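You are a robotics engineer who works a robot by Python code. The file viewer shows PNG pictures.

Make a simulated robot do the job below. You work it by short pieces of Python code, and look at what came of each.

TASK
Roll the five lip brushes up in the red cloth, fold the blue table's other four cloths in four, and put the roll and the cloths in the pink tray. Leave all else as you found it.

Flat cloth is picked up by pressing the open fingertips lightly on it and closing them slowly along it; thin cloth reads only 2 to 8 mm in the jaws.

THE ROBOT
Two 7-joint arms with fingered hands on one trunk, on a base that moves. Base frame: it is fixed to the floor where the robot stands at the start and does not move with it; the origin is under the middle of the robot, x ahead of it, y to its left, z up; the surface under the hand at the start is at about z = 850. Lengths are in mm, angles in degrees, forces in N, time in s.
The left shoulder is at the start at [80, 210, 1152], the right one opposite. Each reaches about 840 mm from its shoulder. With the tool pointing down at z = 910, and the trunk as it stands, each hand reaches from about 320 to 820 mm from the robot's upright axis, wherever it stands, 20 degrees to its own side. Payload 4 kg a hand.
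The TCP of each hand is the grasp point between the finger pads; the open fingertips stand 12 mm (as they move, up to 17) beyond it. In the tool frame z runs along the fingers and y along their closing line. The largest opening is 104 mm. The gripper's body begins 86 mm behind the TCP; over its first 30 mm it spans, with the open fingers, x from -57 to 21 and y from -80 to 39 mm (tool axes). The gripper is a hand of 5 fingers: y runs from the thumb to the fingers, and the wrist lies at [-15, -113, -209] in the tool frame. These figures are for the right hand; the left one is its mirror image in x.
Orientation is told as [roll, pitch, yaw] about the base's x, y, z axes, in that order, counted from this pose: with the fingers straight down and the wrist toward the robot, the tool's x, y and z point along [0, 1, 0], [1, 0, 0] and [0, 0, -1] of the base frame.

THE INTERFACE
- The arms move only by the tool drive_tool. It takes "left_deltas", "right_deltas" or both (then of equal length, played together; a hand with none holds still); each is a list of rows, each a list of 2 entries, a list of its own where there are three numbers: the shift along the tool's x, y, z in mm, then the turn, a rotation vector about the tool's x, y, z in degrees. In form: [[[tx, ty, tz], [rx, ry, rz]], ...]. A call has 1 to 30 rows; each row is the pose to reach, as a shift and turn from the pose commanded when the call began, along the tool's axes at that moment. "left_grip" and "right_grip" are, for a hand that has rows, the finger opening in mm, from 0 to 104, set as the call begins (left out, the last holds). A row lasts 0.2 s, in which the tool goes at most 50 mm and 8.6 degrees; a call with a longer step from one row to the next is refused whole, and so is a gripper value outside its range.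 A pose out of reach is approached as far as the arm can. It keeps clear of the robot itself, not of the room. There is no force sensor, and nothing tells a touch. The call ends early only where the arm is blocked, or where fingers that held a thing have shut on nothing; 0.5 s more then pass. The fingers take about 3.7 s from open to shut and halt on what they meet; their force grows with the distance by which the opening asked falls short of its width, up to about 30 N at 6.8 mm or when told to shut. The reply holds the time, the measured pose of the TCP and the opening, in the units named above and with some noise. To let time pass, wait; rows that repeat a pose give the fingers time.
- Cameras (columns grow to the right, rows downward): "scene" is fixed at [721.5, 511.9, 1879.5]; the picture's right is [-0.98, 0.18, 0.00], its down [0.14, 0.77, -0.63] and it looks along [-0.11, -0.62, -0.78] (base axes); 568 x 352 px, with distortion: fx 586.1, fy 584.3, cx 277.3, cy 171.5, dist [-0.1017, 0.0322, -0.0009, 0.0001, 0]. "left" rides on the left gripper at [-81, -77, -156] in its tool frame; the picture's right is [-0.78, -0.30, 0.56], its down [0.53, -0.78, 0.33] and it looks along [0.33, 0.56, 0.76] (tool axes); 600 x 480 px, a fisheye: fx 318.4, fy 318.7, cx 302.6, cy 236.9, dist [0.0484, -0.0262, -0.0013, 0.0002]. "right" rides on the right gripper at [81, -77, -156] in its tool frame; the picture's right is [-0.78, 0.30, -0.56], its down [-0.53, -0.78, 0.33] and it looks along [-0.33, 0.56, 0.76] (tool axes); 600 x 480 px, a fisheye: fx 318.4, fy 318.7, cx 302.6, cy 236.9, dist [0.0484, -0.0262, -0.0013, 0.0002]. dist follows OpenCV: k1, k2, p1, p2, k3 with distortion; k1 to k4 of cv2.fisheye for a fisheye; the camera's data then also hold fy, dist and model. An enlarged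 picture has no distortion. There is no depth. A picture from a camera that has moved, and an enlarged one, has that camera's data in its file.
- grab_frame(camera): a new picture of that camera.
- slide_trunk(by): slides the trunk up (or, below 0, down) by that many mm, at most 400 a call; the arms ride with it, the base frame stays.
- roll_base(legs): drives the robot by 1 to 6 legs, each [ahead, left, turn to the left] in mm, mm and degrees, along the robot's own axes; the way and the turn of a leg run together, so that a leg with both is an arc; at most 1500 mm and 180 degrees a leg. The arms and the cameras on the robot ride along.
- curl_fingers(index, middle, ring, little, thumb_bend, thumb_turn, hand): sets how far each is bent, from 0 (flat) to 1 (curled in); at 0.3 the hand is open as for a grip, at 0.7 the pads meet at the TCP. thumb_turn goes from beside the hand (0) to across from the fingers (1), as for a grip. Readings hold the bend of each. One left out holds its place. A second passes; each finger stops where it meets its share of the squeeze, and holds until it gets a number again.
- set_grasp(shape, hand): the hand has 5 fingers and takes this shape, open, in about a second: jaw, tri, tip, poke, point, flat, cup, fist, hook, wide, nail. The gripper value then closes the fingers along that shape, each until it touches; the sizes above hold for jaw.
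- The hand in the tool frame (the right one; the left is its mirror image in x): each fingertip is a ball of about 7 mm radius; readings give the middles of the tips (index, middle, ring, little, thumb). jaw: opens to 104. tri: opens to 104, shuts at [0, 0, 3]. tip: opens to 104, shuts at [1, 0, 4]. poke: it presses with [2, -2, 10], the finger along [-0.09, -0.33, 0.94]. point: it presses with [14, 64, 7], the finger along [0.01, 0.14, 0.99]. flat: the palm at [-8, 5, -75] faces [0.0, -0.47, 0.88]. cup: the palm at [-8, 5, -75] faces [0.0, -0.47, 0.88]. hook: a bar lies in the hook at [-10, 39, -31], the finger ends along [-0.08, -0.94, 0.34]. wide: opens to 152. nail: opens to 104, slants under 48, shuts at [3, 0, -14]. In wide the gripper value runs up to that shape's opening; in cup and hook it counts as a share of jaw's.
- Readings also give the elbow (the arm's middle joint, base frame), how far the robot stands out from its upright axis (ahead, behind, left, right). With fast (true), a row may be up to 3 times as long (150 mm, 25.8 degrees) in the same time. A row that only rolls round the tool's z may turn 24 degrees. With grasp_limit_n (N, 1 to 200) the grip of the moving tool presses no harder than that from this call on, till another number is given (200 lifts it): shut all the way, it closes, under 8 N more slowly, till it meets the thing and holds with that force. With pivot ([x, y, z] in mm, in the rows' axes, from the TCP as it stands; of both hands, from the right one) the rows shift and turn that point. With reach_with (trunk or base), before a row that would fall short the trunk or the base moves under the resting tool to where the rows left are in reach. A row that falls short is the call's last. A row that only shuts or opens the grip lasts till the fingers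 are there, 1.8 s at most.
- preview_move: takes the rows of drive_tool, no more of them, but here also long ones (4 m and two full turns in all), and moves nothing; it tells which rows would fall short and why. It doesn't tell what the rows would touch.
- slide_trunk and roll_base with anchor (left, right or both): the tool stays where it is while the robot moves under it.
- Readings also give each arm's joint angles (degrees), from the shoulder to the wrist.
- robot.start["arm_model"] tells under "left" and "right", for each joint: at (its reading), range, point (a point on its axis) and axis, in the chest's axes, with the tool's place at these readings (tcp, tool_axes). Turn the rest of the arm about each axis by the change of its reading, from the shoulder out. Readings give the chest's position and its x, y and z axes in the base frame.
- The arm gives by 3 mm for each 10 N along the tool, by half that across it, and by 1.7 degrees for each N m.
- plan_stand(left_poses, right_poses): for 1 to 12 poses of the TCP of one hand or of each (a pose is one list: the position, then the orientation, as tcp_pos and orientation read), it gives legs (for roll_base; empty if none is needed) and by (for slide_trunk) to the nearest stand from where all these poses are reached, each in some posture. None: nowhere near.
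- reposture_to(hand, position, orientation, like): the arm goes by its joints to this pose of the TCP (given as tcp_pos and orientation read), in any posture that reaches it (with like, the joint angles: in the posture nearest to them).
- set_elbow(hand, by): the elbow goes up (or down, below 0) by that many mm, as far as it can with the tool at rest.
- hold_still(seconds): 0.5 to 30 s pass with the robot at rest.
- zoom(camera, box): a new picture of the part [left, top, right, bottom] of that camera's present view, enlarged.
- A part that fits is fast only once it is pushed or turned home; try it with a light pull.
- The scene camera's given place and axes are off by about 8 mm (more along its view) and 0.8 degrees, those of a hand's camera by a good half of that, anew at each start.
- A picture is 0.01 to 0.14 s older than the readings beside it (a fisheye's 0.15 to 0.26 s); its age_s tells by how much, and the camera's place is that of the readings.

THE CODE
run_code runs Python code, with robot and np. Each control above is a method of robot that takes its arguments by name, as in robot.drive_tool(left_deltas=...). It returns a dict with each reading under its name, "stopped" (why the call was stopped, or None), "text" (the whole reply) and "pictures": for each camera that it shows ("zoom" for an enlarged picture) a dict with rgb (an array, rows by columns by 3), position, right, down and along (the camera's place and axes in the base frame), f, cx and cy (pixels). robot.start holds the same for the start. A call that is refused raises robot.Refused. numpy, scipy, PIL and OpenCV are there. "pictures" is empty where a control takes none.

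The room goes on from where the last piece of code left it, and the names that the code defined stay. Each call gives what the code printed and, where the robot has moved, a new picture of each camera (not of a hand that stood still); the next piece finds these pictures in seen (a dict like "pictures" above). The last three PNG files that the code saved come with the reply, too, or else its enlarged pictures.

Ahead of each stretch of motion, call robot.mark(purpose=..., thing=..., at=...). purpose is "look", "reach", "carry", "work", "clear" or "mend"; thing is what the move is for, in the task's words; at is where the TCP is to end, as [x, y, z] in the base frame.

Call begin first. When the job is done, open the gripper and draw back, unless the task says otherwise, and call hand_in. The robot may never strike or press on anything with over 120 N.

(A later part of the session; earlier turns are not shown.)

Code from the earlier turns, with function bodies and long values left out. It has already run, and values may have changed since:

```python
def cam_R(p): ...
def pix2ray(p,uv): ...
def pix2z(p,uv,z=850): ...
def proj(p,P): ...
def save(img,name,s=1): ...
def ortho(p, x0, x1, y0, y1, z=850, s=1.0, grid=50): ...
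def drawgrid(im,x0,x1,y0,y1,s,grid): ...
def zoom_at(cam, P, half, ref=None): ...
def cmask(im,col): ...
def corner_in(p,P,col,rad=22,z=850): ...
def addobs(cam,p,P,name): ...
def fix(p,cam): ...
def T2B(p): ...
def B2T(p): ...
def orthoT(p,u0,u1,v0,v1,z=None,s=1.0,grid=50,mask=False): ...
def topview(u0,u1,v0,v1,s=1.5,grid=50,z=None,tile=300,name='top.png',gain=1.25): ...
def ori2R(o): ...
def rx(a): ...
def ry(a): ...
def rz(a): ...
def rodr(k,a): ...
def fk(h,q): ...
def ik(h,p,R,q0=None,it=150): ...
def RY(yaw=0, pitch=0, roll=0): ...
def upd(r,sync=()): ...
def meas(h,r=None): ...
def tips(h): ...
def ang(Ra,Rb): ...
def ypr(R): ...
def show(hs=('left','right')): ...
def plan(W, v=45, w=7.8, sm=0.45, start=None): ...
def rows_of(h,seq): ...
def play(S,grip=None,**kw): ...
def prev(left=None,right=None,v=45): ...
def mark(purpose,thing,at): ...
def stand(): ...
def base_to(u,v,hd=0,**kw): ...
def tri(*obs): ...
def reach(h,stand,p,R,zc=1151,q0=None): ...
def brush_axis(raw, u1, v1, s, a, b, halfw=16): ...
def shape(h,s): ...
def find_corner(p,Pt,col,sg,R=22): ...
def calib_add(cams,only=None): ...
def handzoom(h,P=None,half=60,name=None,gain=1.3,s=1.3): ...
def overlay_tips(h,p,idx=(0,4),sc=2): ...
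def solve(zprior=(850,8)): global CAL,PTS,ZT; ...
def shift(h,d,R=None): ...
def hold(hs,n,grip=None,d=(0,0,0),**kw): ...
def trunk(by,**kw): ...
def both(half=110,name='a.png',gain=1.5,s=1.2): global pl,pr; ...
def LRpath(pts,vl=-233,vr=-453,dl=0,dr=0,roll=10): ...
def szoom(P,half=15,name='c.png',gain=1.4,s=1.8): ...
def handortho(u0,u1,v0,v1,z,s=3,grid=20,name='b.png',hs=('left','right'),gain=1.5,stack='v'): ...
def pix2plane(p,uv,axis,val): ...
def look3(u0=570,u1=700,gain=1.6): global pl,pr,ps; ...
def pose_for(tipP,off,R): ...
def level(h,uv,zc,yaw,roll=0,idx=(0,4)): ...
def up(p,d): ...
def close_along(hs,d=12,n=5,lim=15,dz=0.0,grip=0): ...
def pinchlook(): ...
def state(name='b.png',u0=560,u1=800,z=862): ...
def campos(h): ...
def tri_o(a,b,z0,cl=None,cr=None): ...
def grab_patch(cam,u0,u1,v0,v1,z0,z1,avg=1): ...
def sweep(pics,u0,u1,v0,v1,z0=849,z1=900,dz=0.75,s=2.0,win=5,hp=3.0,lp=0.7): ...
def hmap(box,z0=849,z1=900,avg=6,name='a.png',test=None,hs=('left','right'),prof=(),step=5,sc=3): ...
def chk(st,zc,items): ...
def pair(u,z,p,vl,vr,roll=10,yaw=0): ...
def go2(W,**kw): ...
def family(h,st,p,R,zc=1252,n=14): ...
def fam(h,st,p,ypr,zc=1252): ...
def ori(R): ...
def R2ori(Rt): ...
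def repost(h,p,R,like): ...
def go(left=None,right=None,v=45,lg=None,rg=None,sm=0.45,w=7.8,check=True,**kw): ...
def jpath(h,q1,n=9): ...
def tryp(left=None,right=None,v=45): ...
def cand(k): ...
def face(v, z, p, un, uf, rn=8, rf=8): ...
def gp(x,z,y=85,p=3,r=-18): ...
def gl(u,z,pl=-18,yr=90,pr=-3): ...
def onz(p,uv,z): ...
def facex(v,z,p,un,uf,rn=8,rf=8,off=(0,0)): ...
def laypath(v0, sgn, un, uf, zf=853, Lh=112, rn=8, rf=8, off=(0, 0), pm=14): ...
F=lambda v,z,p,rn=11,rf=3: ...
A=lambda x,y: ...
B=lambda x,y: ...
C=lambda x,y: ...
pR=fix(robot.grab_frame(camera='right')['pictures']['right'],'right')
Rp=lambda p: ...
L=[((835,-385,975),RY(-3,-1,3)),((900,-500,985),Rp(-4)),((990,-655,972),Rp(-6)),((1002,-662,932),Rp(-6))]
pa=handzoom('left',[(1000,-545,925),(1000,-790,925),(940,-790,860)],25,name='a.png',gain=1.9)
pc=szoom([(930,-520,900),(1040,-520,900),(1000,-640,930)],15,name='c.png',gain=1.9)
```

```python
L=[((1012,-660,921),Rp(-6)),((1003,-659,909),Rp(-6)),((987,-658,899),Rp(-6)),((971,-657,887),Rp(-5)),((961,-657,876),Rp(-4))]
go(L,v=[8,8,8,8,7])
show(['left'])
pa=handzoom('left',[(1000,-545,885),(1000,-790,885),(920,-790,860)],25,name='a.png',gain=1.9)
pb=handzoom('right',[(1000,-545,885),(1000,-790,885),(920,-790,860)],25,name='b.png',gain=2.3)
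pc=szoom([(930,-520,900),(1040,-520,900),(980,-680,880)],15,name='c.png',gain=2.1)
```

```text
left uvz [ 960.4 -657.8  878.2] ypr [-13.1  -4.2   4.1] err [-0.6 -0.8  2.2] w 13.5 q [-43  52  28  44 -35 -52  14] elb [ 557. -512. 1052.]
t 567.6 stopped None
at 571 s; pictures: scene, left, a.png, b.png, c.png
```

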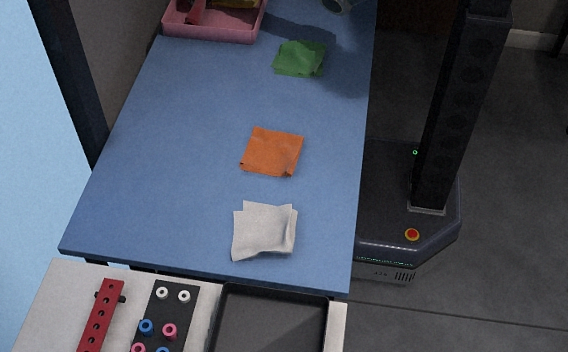

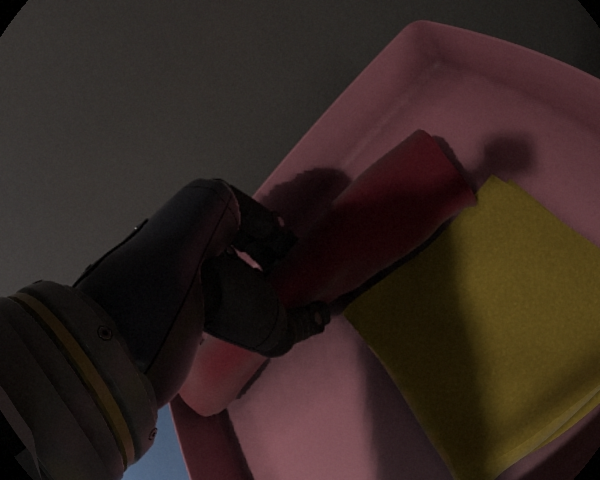

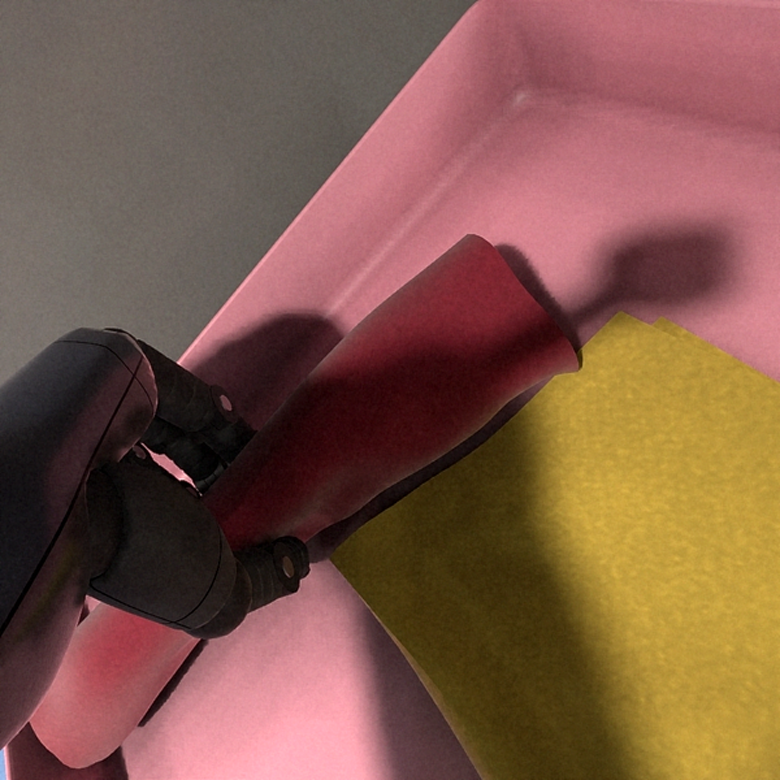

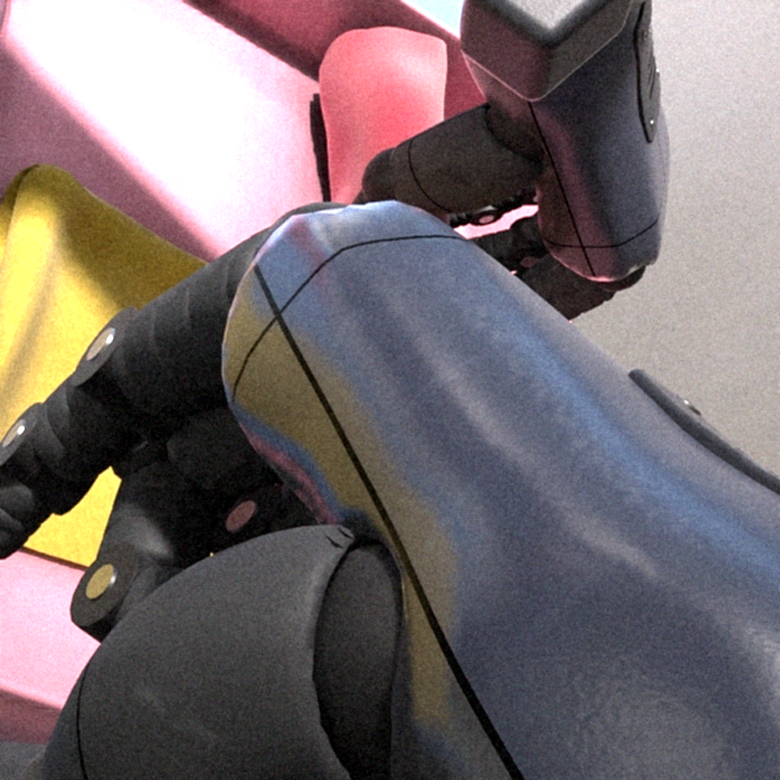

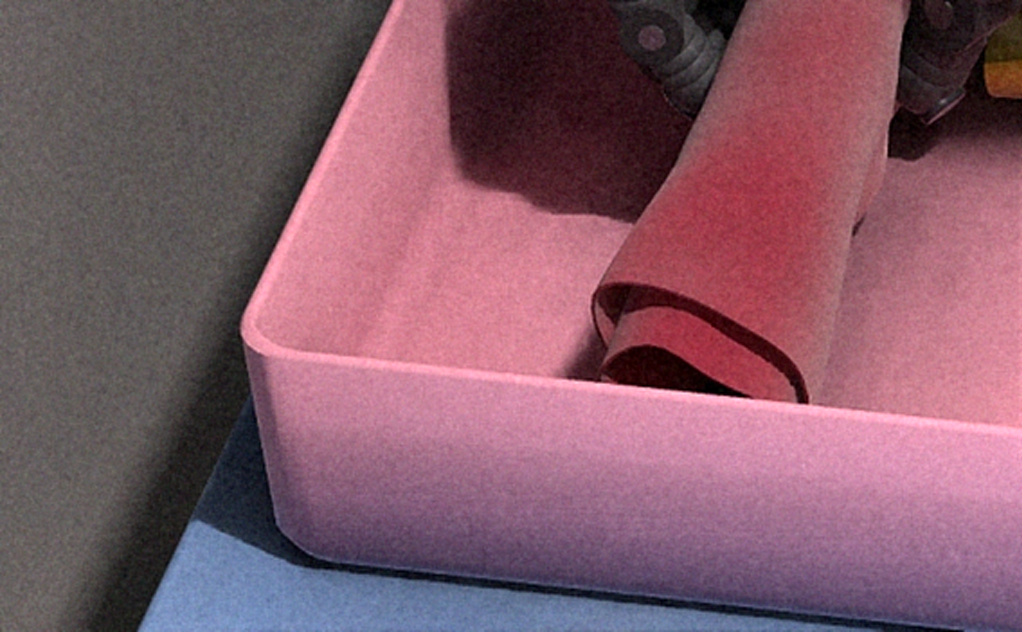

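```python
go([((970,-657,879),Rp(-2)),((979,-657,878),Rp(0))],v=6)
show(['left'])
mark('clear','roll',(970,-657,950))
hold(['left'],5,44,d=(-1,0,4),grasp_limit_n=200)
show(['left']); print(tips('left').round(0))
go([((976,-657,905),Rp(0)),((965,-652,950),RY(-16,0,4))],v=[8,18],lg=56)
show(['left'])
pa=handzoom('left',[(1000,-545,885),(1000,-790,885),(920,-790,860)],25,name='a.png',gain=1.9)
pc=szoom([(930,-520,900),(1040,-520,900),(980,-750,860)],15,name='c.png',gain=2.1)
handortho(900,1060,-860,-510,868,s=3,grid=20,hs=('left',),gain=1.9)
```

```text
left uvz [ 978.8 -658.   879. ] ypr [-13.1   0.    4.1] err [-0.2 -1.   1. ] w 13.5 q [-38  60  27  31 -36 -52  15] elb [ 589. -513. 1084.]
t 572.0 stopped None
left uvz [ 978.1 -657.6  881.8] ypr [-13.1  -0.1   4.1] err [ 0.1 -0.6 -0.2] w 45.0 q [-38  60  28  32 -36 -53  14] elb [ 587. -513. 1083.]
t 574.3 stopped None
[[1005. -670.  878.]
 [1009. -653.  880.]
 [1014. -638.  884.]
 [1018. -624.  897.]
 [ 949. -651.  880.]]
left uvz [ 963.9 -652.9  950.1] ypr [-16.2  -0.1   4.1] err [-1.1 -0.9  0.1] w 54.9 q [-42  60  30  47 -33 -65   4] elb [ 576. -527. 1084.]
t 576.2 stopped None
at 576 s; pictures: scene, left, a.png, c.png, b.png
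```

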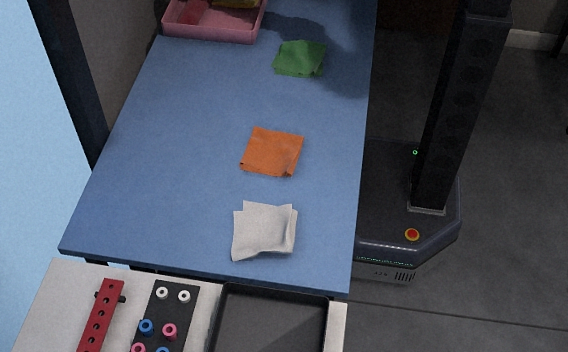

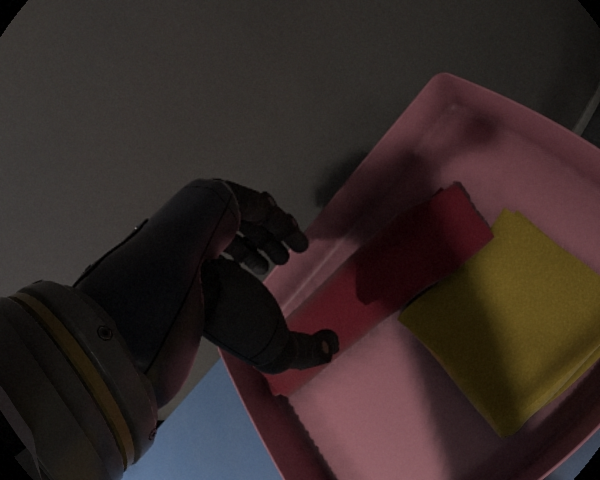

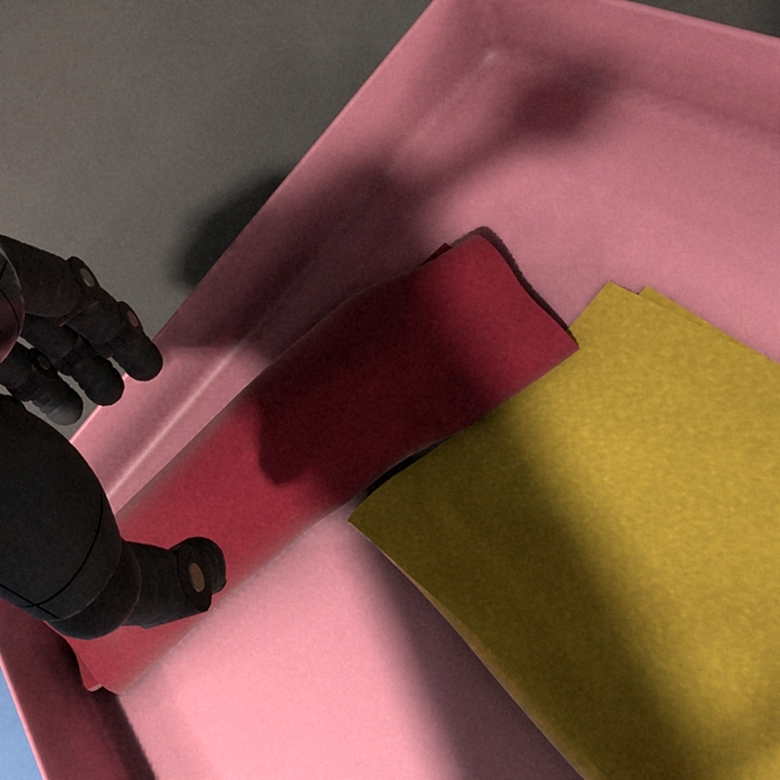

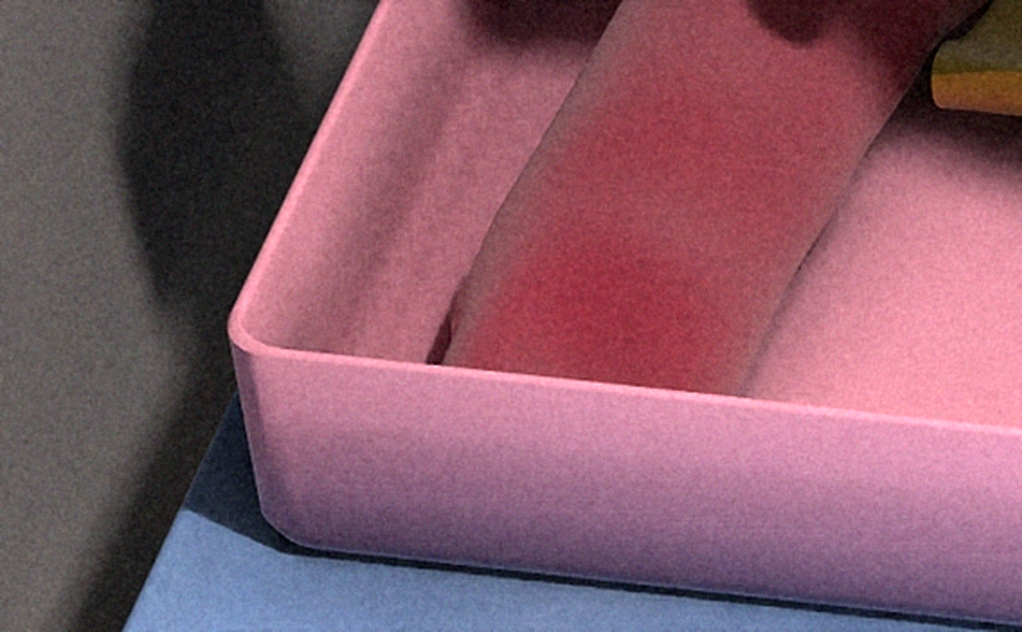

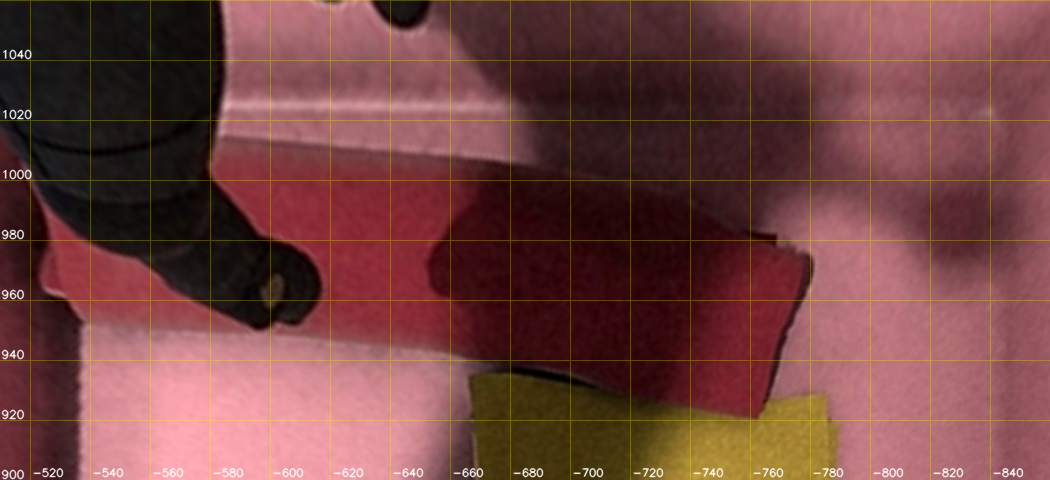

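```python
G=[(580,-410,850),(725,-410,850),(580,-550,870),(725,-550,870)]
pb=handzoom('right',G,8,name='b.png',gain=2.3,s=1.6)
pc=szoom(G,8,name='c.png',gain=1.8)
ims=[]
for z in (852,865,878):
    ims.append(drawgrid(np.clip(orthoT(pb,560,740,-580,-480,z=z,s=3,grid=0)*2.0,0,255).astype(np.uint8),560,740,-580,-480,3,20))
ims2=[drawgrid(np.clip(orthoT(pc,560,740,-580,-480,z=z,s=3,grid=0)*1.6,0,255).astype(np.uint8),560,740,-580,-480,3,20) for z in (852,865,878)]
save(np.vstack([np.hstack(ims),np.hstack(ims2)]),'a.png')
```

```text
at 576 s; pictures: b.png, c.png, a.png
```

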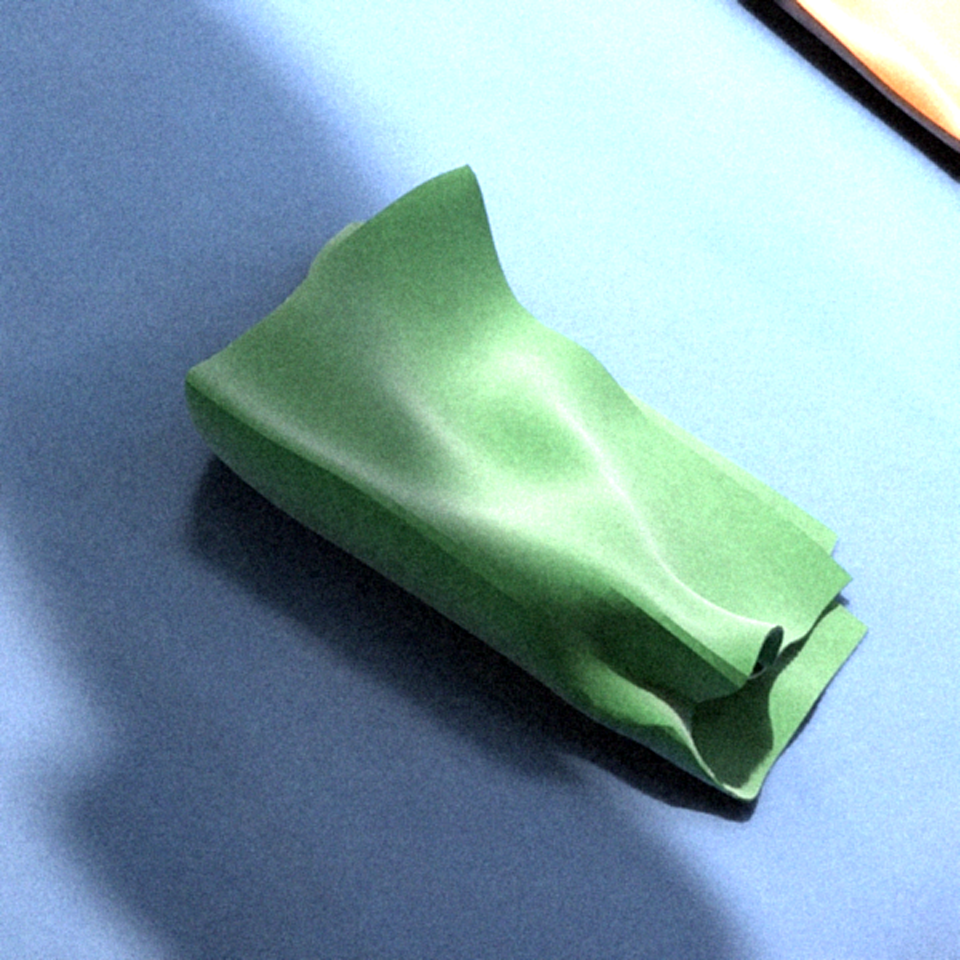

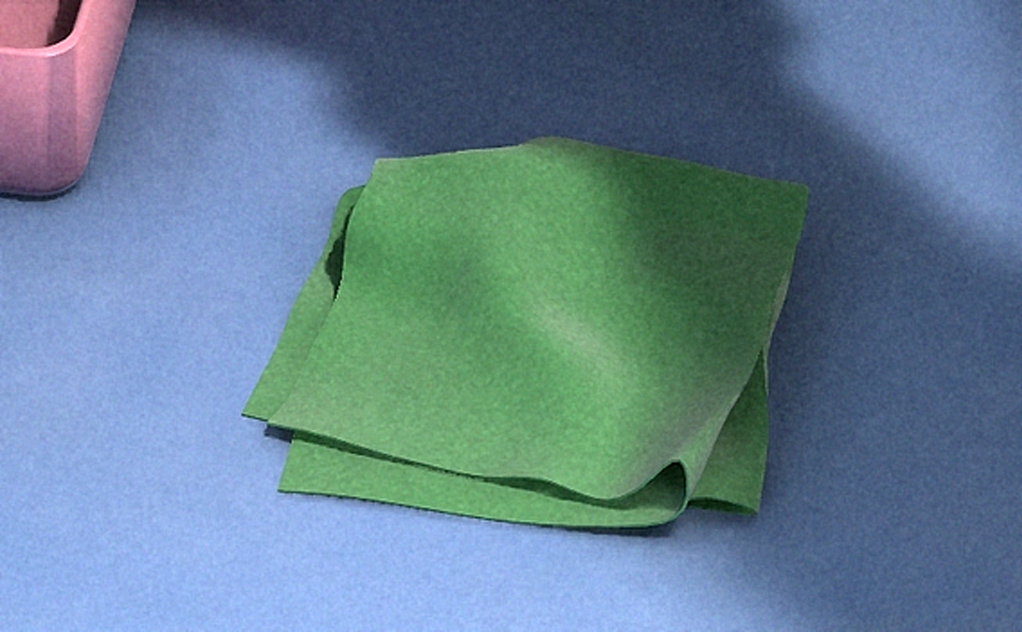

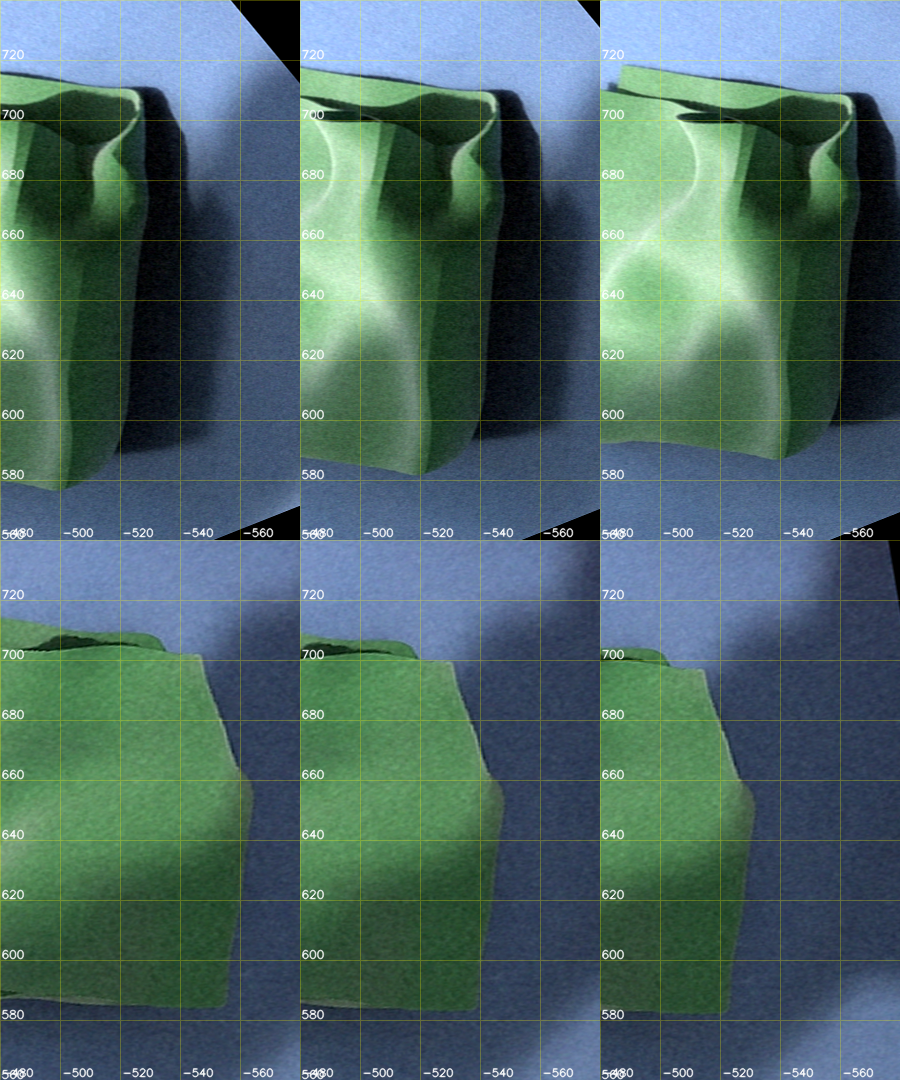

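```python
mark('reach','green cloth',(642,-528,868))
shape('left','tip')
st=stand(); du,dv=st[0]-150,st[1]+520
f=face(-528+dv,938,-20,599+du,685+du)
L=[((880,-595,962),RY(-50,4,4)),((785,-560,950),RY(-84,14,8)),f[0]]
Rr=[((800,-840,970),RY(84,-4,6)),((850,-700,955),RY(90,-14,8)),f[1]]
print(tryp(L,Rr))
go(L,Rr,v=40,lg=25,rg=25)
show()
base_to(150,-520,0)
show(); print(tips('left')[[0,4]].round(1),tips('right')[[0,4]].round(1))
both(150,gain=1.9)
handortho(560,740,-580,-400,865,s=3,grid=20,stack='h',gain=1.9)
```

```text
(13, 'every row is in reach')
left uvz [ 764.5 -565.   938.5] ypr [-89.9  20.2   7.9] err [-0.6 -0.4  0.5] w 24.3 q [ -44   37   25   89   -2 -110  -72] elb [ 510. -472. 1000.]
right uvz [ 849.9 -564.6  937.9] ypr [ 89.9 -20.1   8.2] err [-1.2  0.  -0.1] w 23.8 q [ 16  53 -48  52  93 -82 -72] elb [ 614. -853. 1061.]
t 581.5 stopped None
stand (np.float64(148.1), np.float64(-522.7), 0.2) None
left uvz [ 599.4 -526.9  938.6] ypr [-89.7  20.1   7.9] err [0. 0. 0.] w 24.3 q [ -44   37   25   89   -1 -110  -72] elb [ 345. -435. 1000.]
right uvz [ 685.2 -526.8  938.4] ypr [ 90.1 -20.1   8.1] err [0. 0. 0.] w 23.8 q [ 16  53 -48  52  93 -82 -72] elb [ 450. -814. 1061.]
t 583.5 stopped None
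[[ 599.2 -542.8  929. ]
 [ 600.1 -507.2  943.7]] [[ 684.3 -507.9  940.7]
 [ 685.3 -544.6  928.3]]
at 584 s; pictures: scene, right, left, a.png, b.png
```

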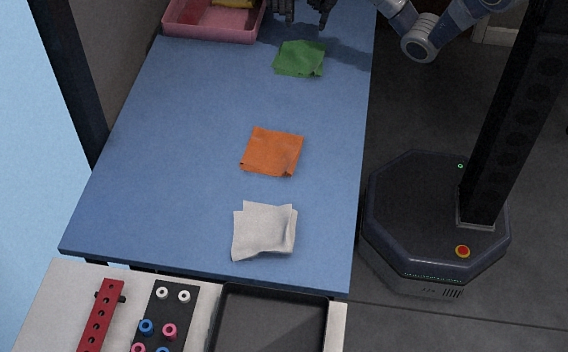

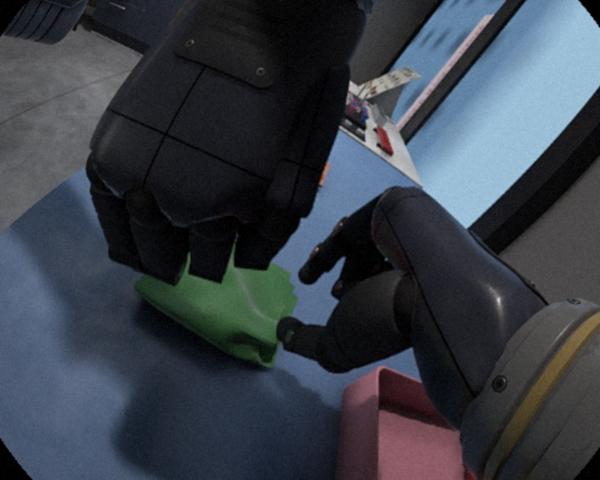

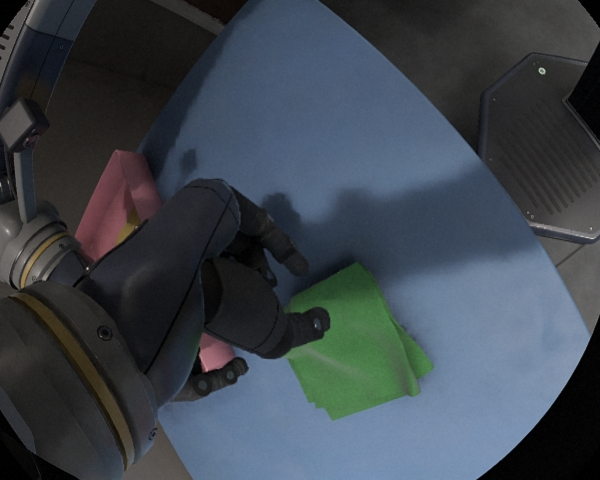

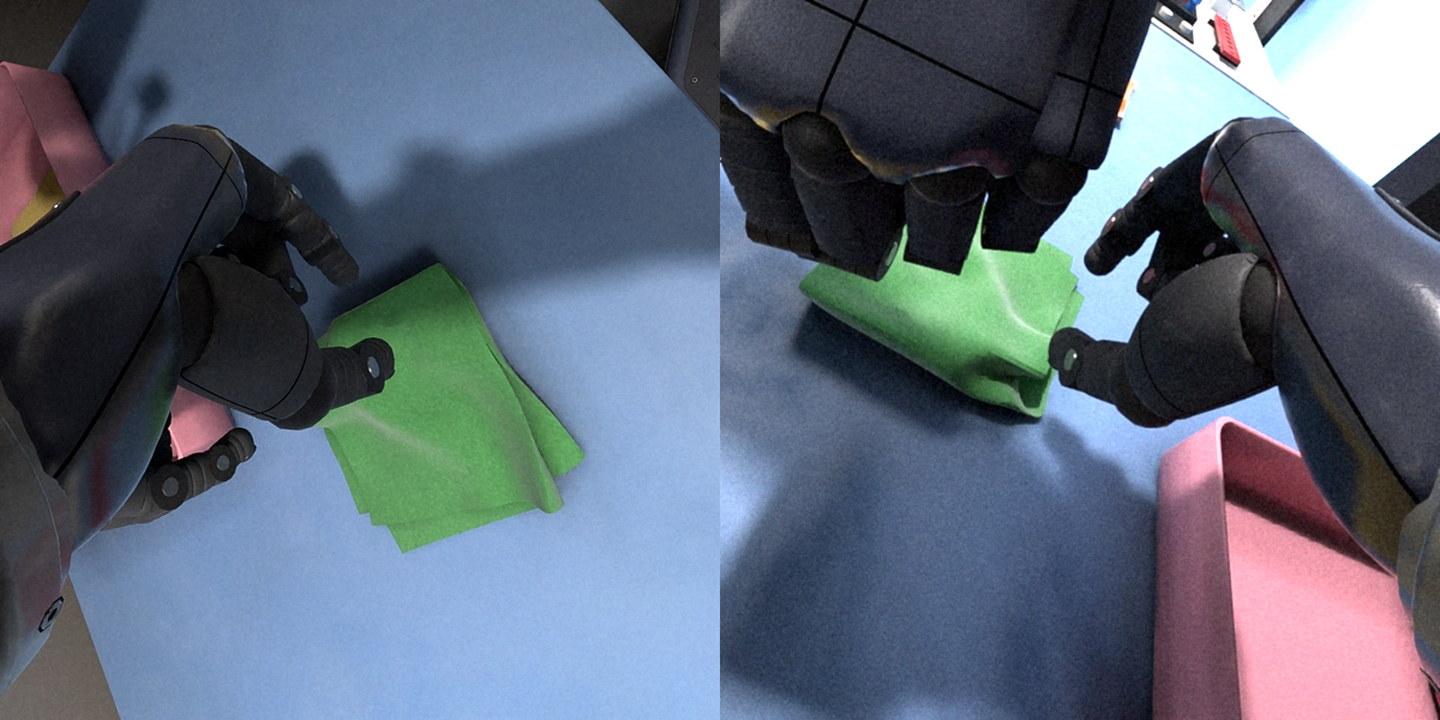

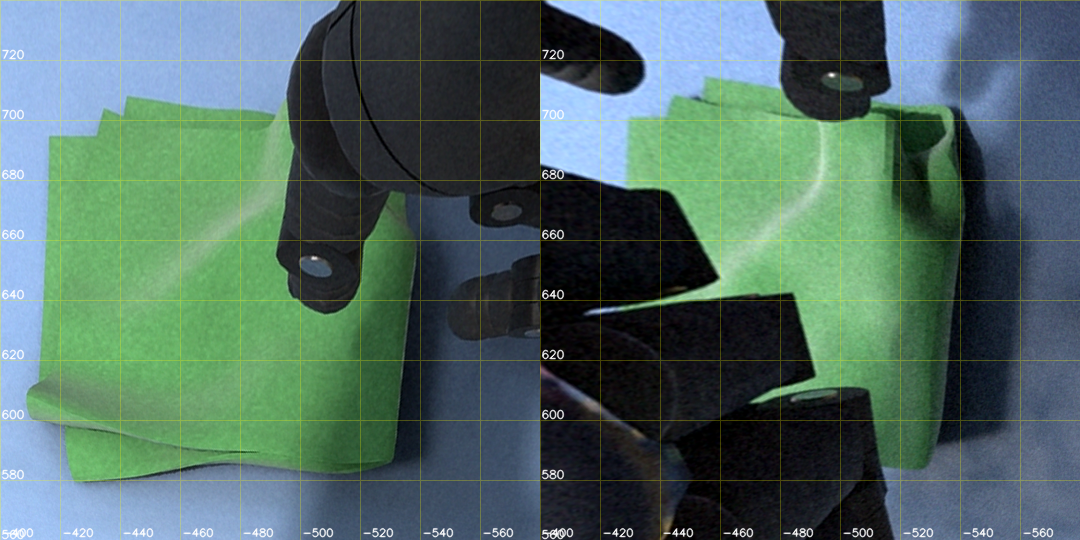

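```python
a=(np.array([600,-526,867.3]),RY(-90,20,8)); b=(np.array([684,-528,867.6]),RY(90,-20,8))
go([up(a,(0,-5,24)),up(a,(0,-3,8)),a],[up(b,(0,-5,24)),up(b,(0,-3,8)),b],v=[28,10,4],grasp_limit_n=5)
show(); print(tips('left')[[0,4]].round(1),tips('right')[[0,4]].round(1))
both(70,gain=1.9,name='b.png')
close_along(['left','right'],d={'left':-8,'right':8},n=4,lim=10,grip=0,dz=-2.0)
show(); print(tips('left')[[0,4]].round(1),tips('right')[[0,4]].round(1))
both(70,gain=1.9)
pc=szoom(G,8,name='c.png',gain=1.8)
```

```text
left uvz [ 599.8 -526.4  868.5] ypr [-90.2  20.    7.9] err [-0.2 -0.4  1.2] w 24.3 q [-44  30  25  84   2 -99 -73] elb [ 321. -412.  981.]
right uvz [ 684.3 -528.3  868.7] ypr [ 90.1 -20.1   8.1] err [ 0.3 -0.3  1.1] w 23.9 q [ 13  50 -47  42  93 -79 -83] elb [ 442. -799. 1047.]
t 585.4 stopped None
[[ 599.4 -542.4  858.9]
 [ 600.7 -506.7  873.5]] [[ 683.3 -509.4  871. ]
 [ 684.3 -546.2  858.6]]
left uvz [ 599.9 -518.2  865.6] ypr [-90.2  20.1   7.8] err [-0.1 -0.2  0.3] w 0.0 q [-44  29  25  84   2 -99 -74] elb [ 320. -408.  980.]
right uvz [ 683.7 -519.3  866.3] ypr [ 90.1 -20.2   8.2] err [-0.3  0.7  0.7] w 0.0 q [ 12  50 -47  42  93 -78 -83] elb [ 443. -794. 1046.]
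t 586.9 stopped None
[[ 599.2 -521.   859.1]
 [ 599.7 -507.8  863.9]] [[ 681.6 -512.2  863.8]
 [ 682.8 -525.5  860. ]]
at 587 s; pictures: scene, right, left, b.png, a.png, c.png
```

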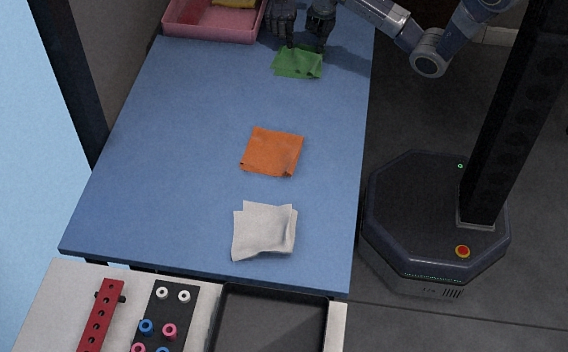

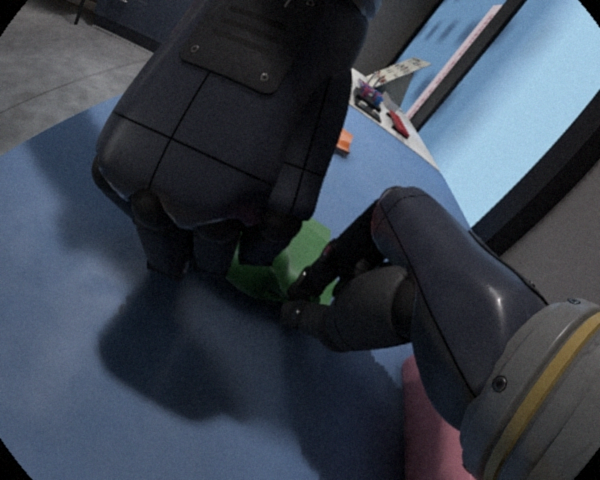

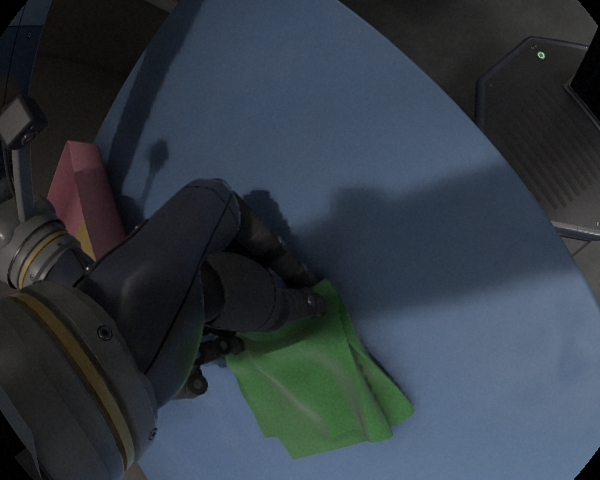

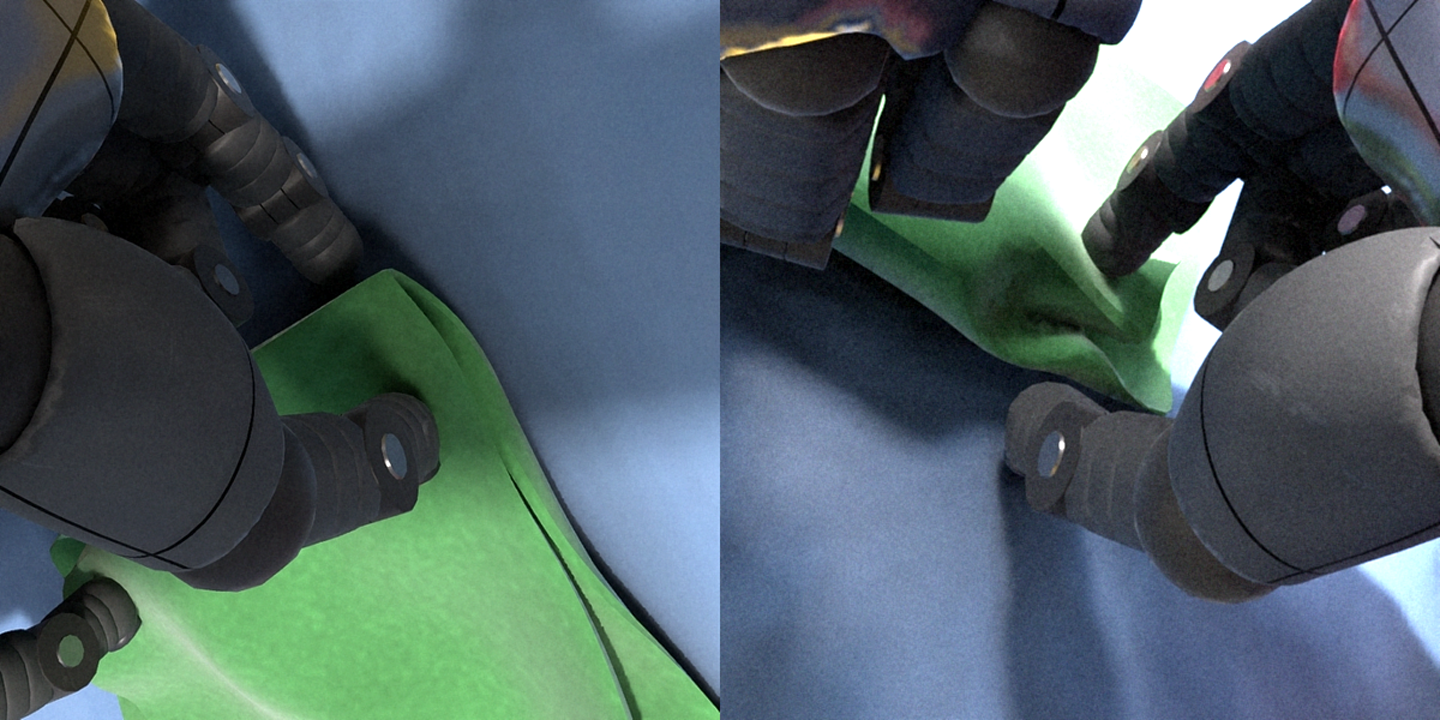

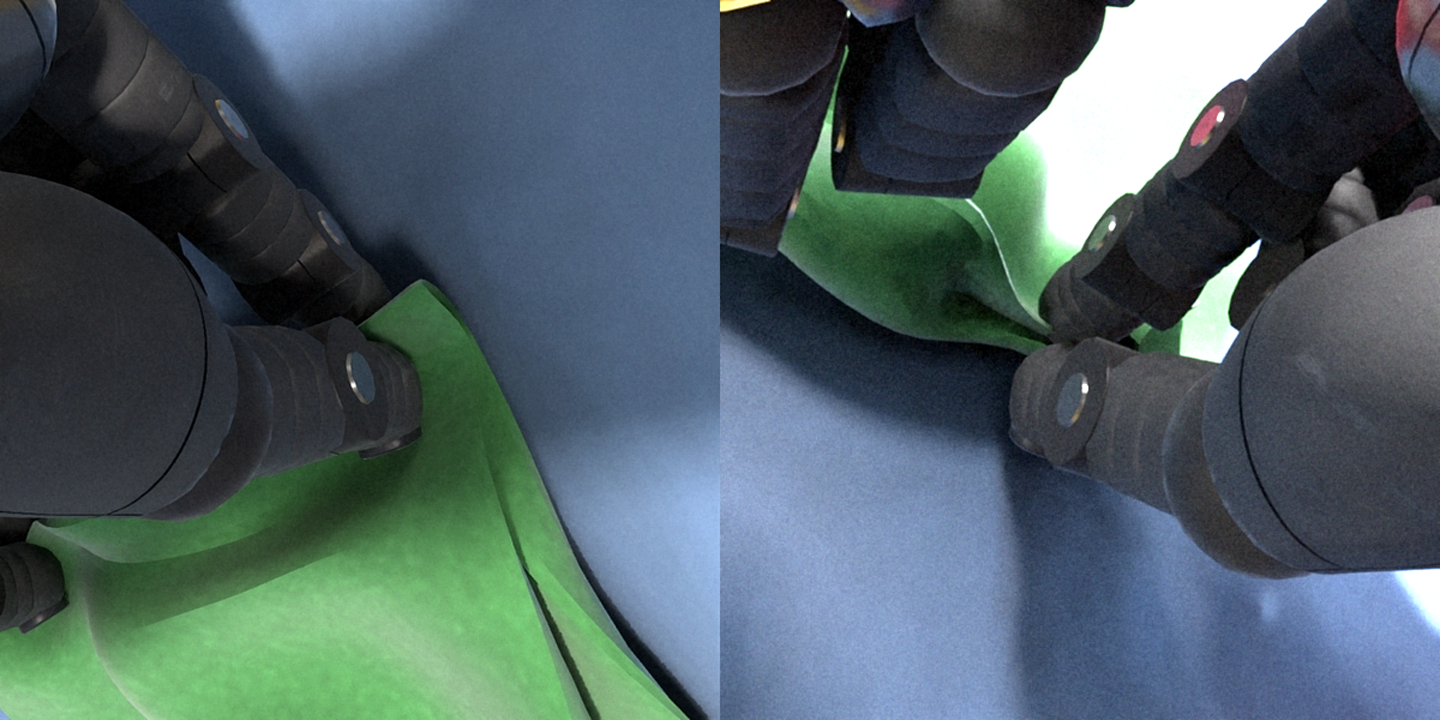

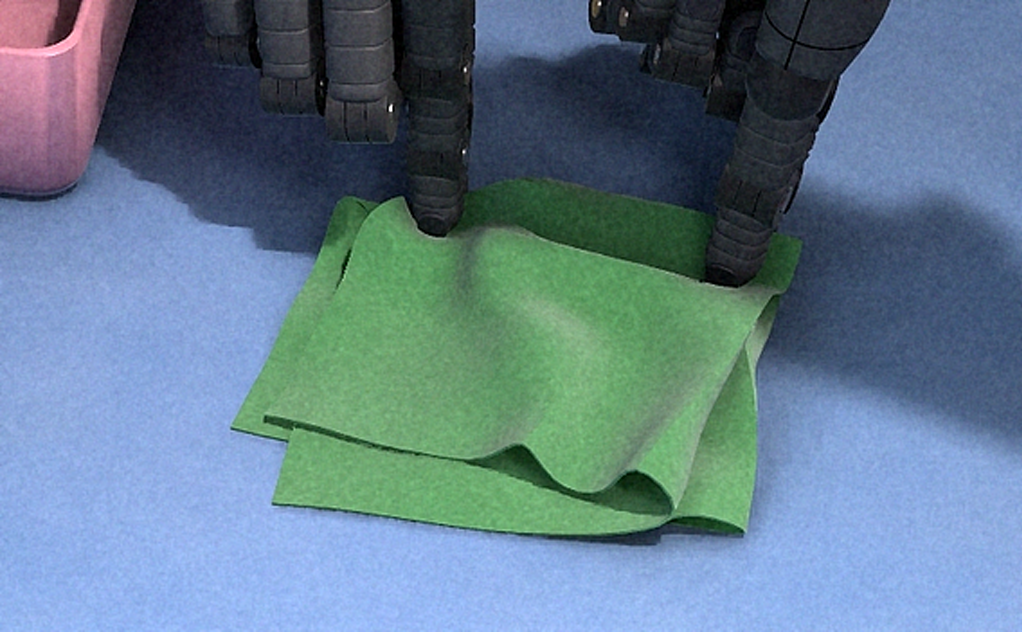

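```python
mark('carry','green cloth',(860,-790,890))
go2([face(-516,878,-20,600,684),face(-502,905,-16,600,684)],v=[5,10])
show()
both(110,gain=1.9)
pc=szoom(G+[(640,-500,910)],8,name='c.png',gain=1.8)
```

```text
left uvz [ 600.3 -502.5  904.6] ypr [-90.3  16.1   8. ] err [ 0.3 -0.5 -0.4] w 0.0 q [ -41   30   27   91    5 -106  -76] elb [ 329. -409.  983.]
right uvz [ 684.  -501.8  905.1] ypr [ 90.1 -16.2   8. ] err [-0.   0.2  0.1] w 0.0 q [ 12  53 -50  49  90 -77 -72] elb [ 454. -797. 1059.]
t 589.8 stopped None
at 590 s; pictures: scene, right, left, a.png, c.png
```

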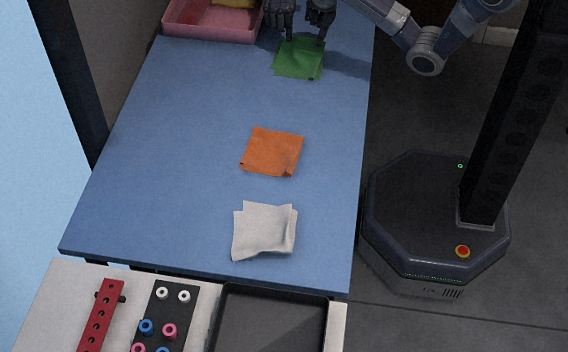

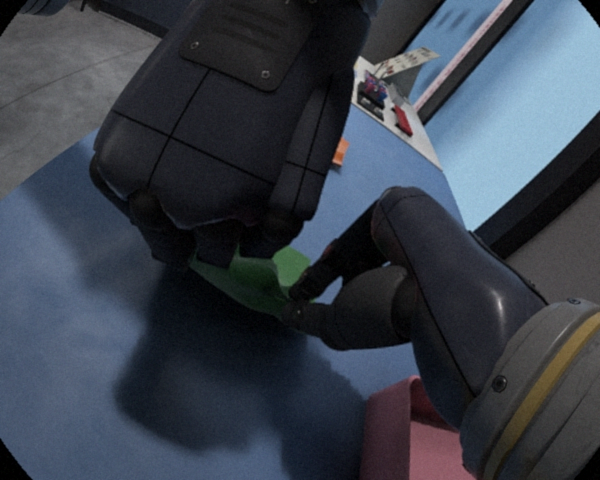

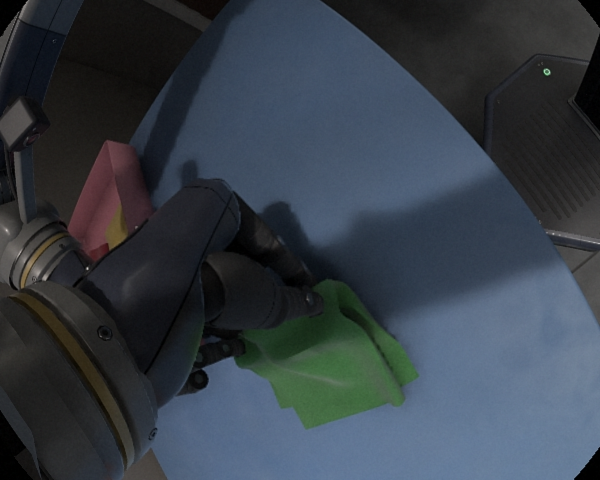

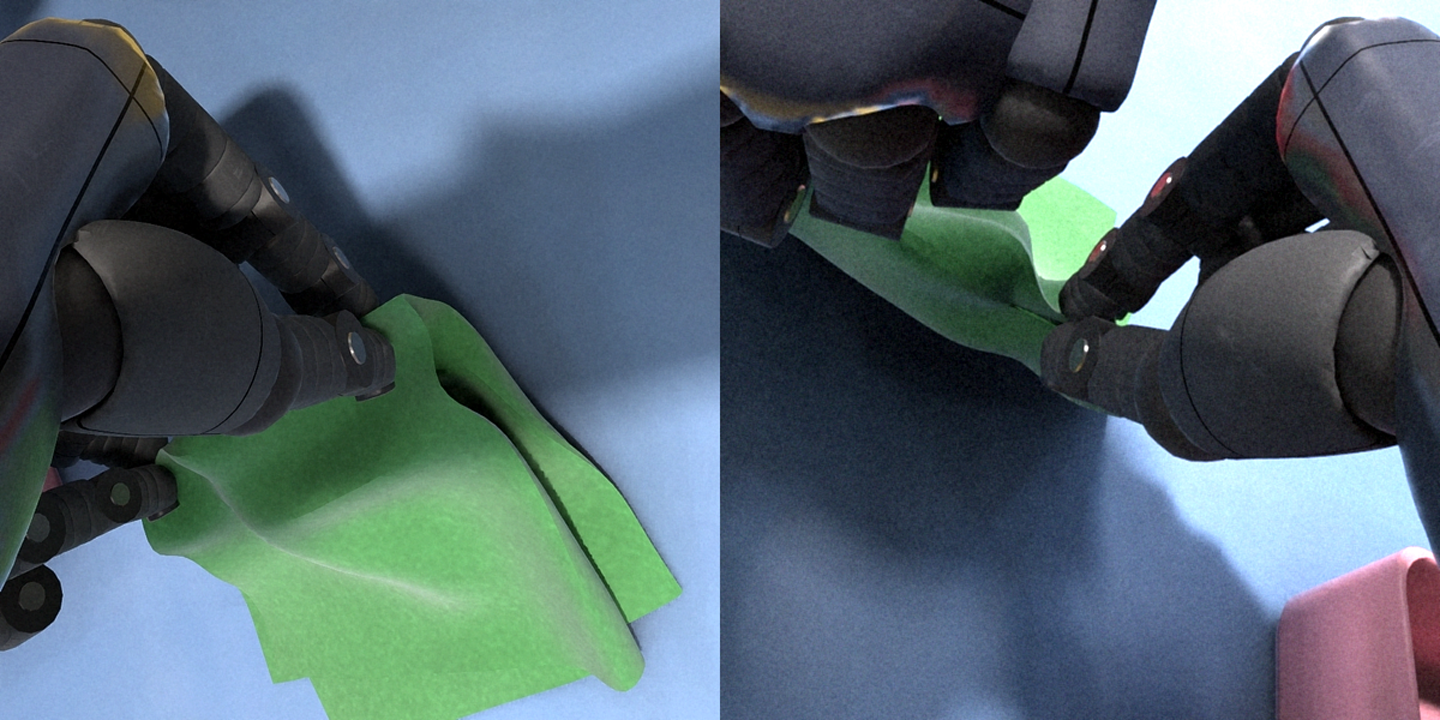

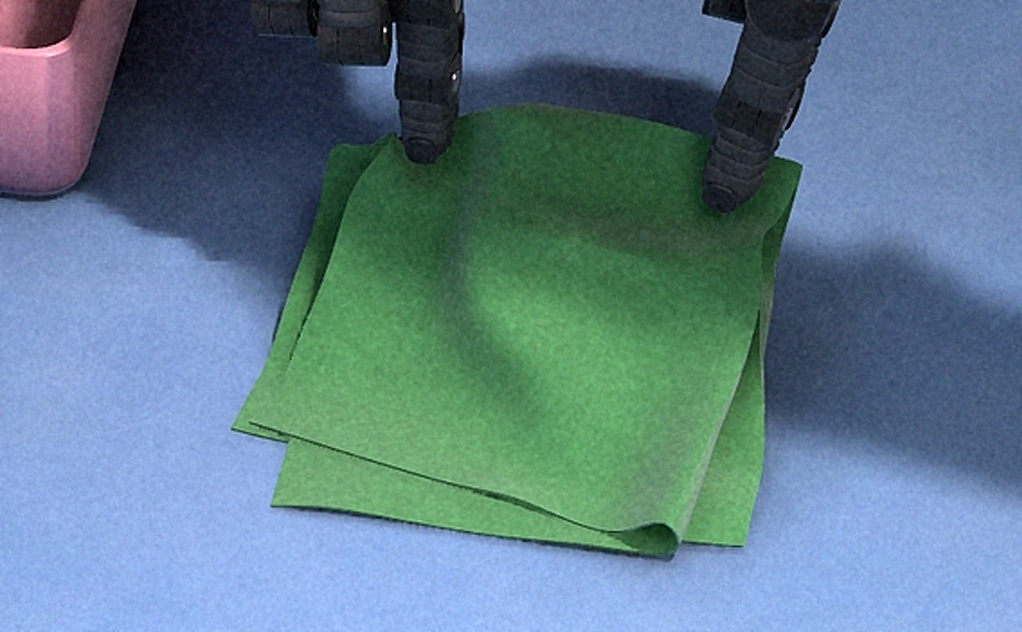

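```python
W=[face(-490,945,-6,603,687),face(-505,1000,0,622,706,9,6),face(-600,1048,0,652,737,10,4)]
print(tryp([w[0] for w in W],[w[1] for w in W],v=20))
go2(W,v=[14,16,22])
show()
both(170,gain=1.9)
pc=szoom([(620,-560,900),(780,-560,900),(700,-620,940)],15,name='c.png',gain=1.8)
```

```text
(12, 'every row is in reach')
left uvz [ 652.1 -601.  1047.8] ypr [-90.    0.1  10. ] err [ 0.1 -1.  -0.2] w 0.0 q [ -39   53   24   81   13 -108  -66] elb [ 406. -463. 1056.]
right uvz [ 737.2 -600.  1048. ] ypr [90.   0.   4.2] err [ 0.2  0.  -0. ] w 0.0 q [ 16  75 -50  48  86 -94 -62] elb [ 503. -826. 1160.]
t 593.0 stopped None
at 594 s; pictures: scene, right, left, a.png, c.png
```

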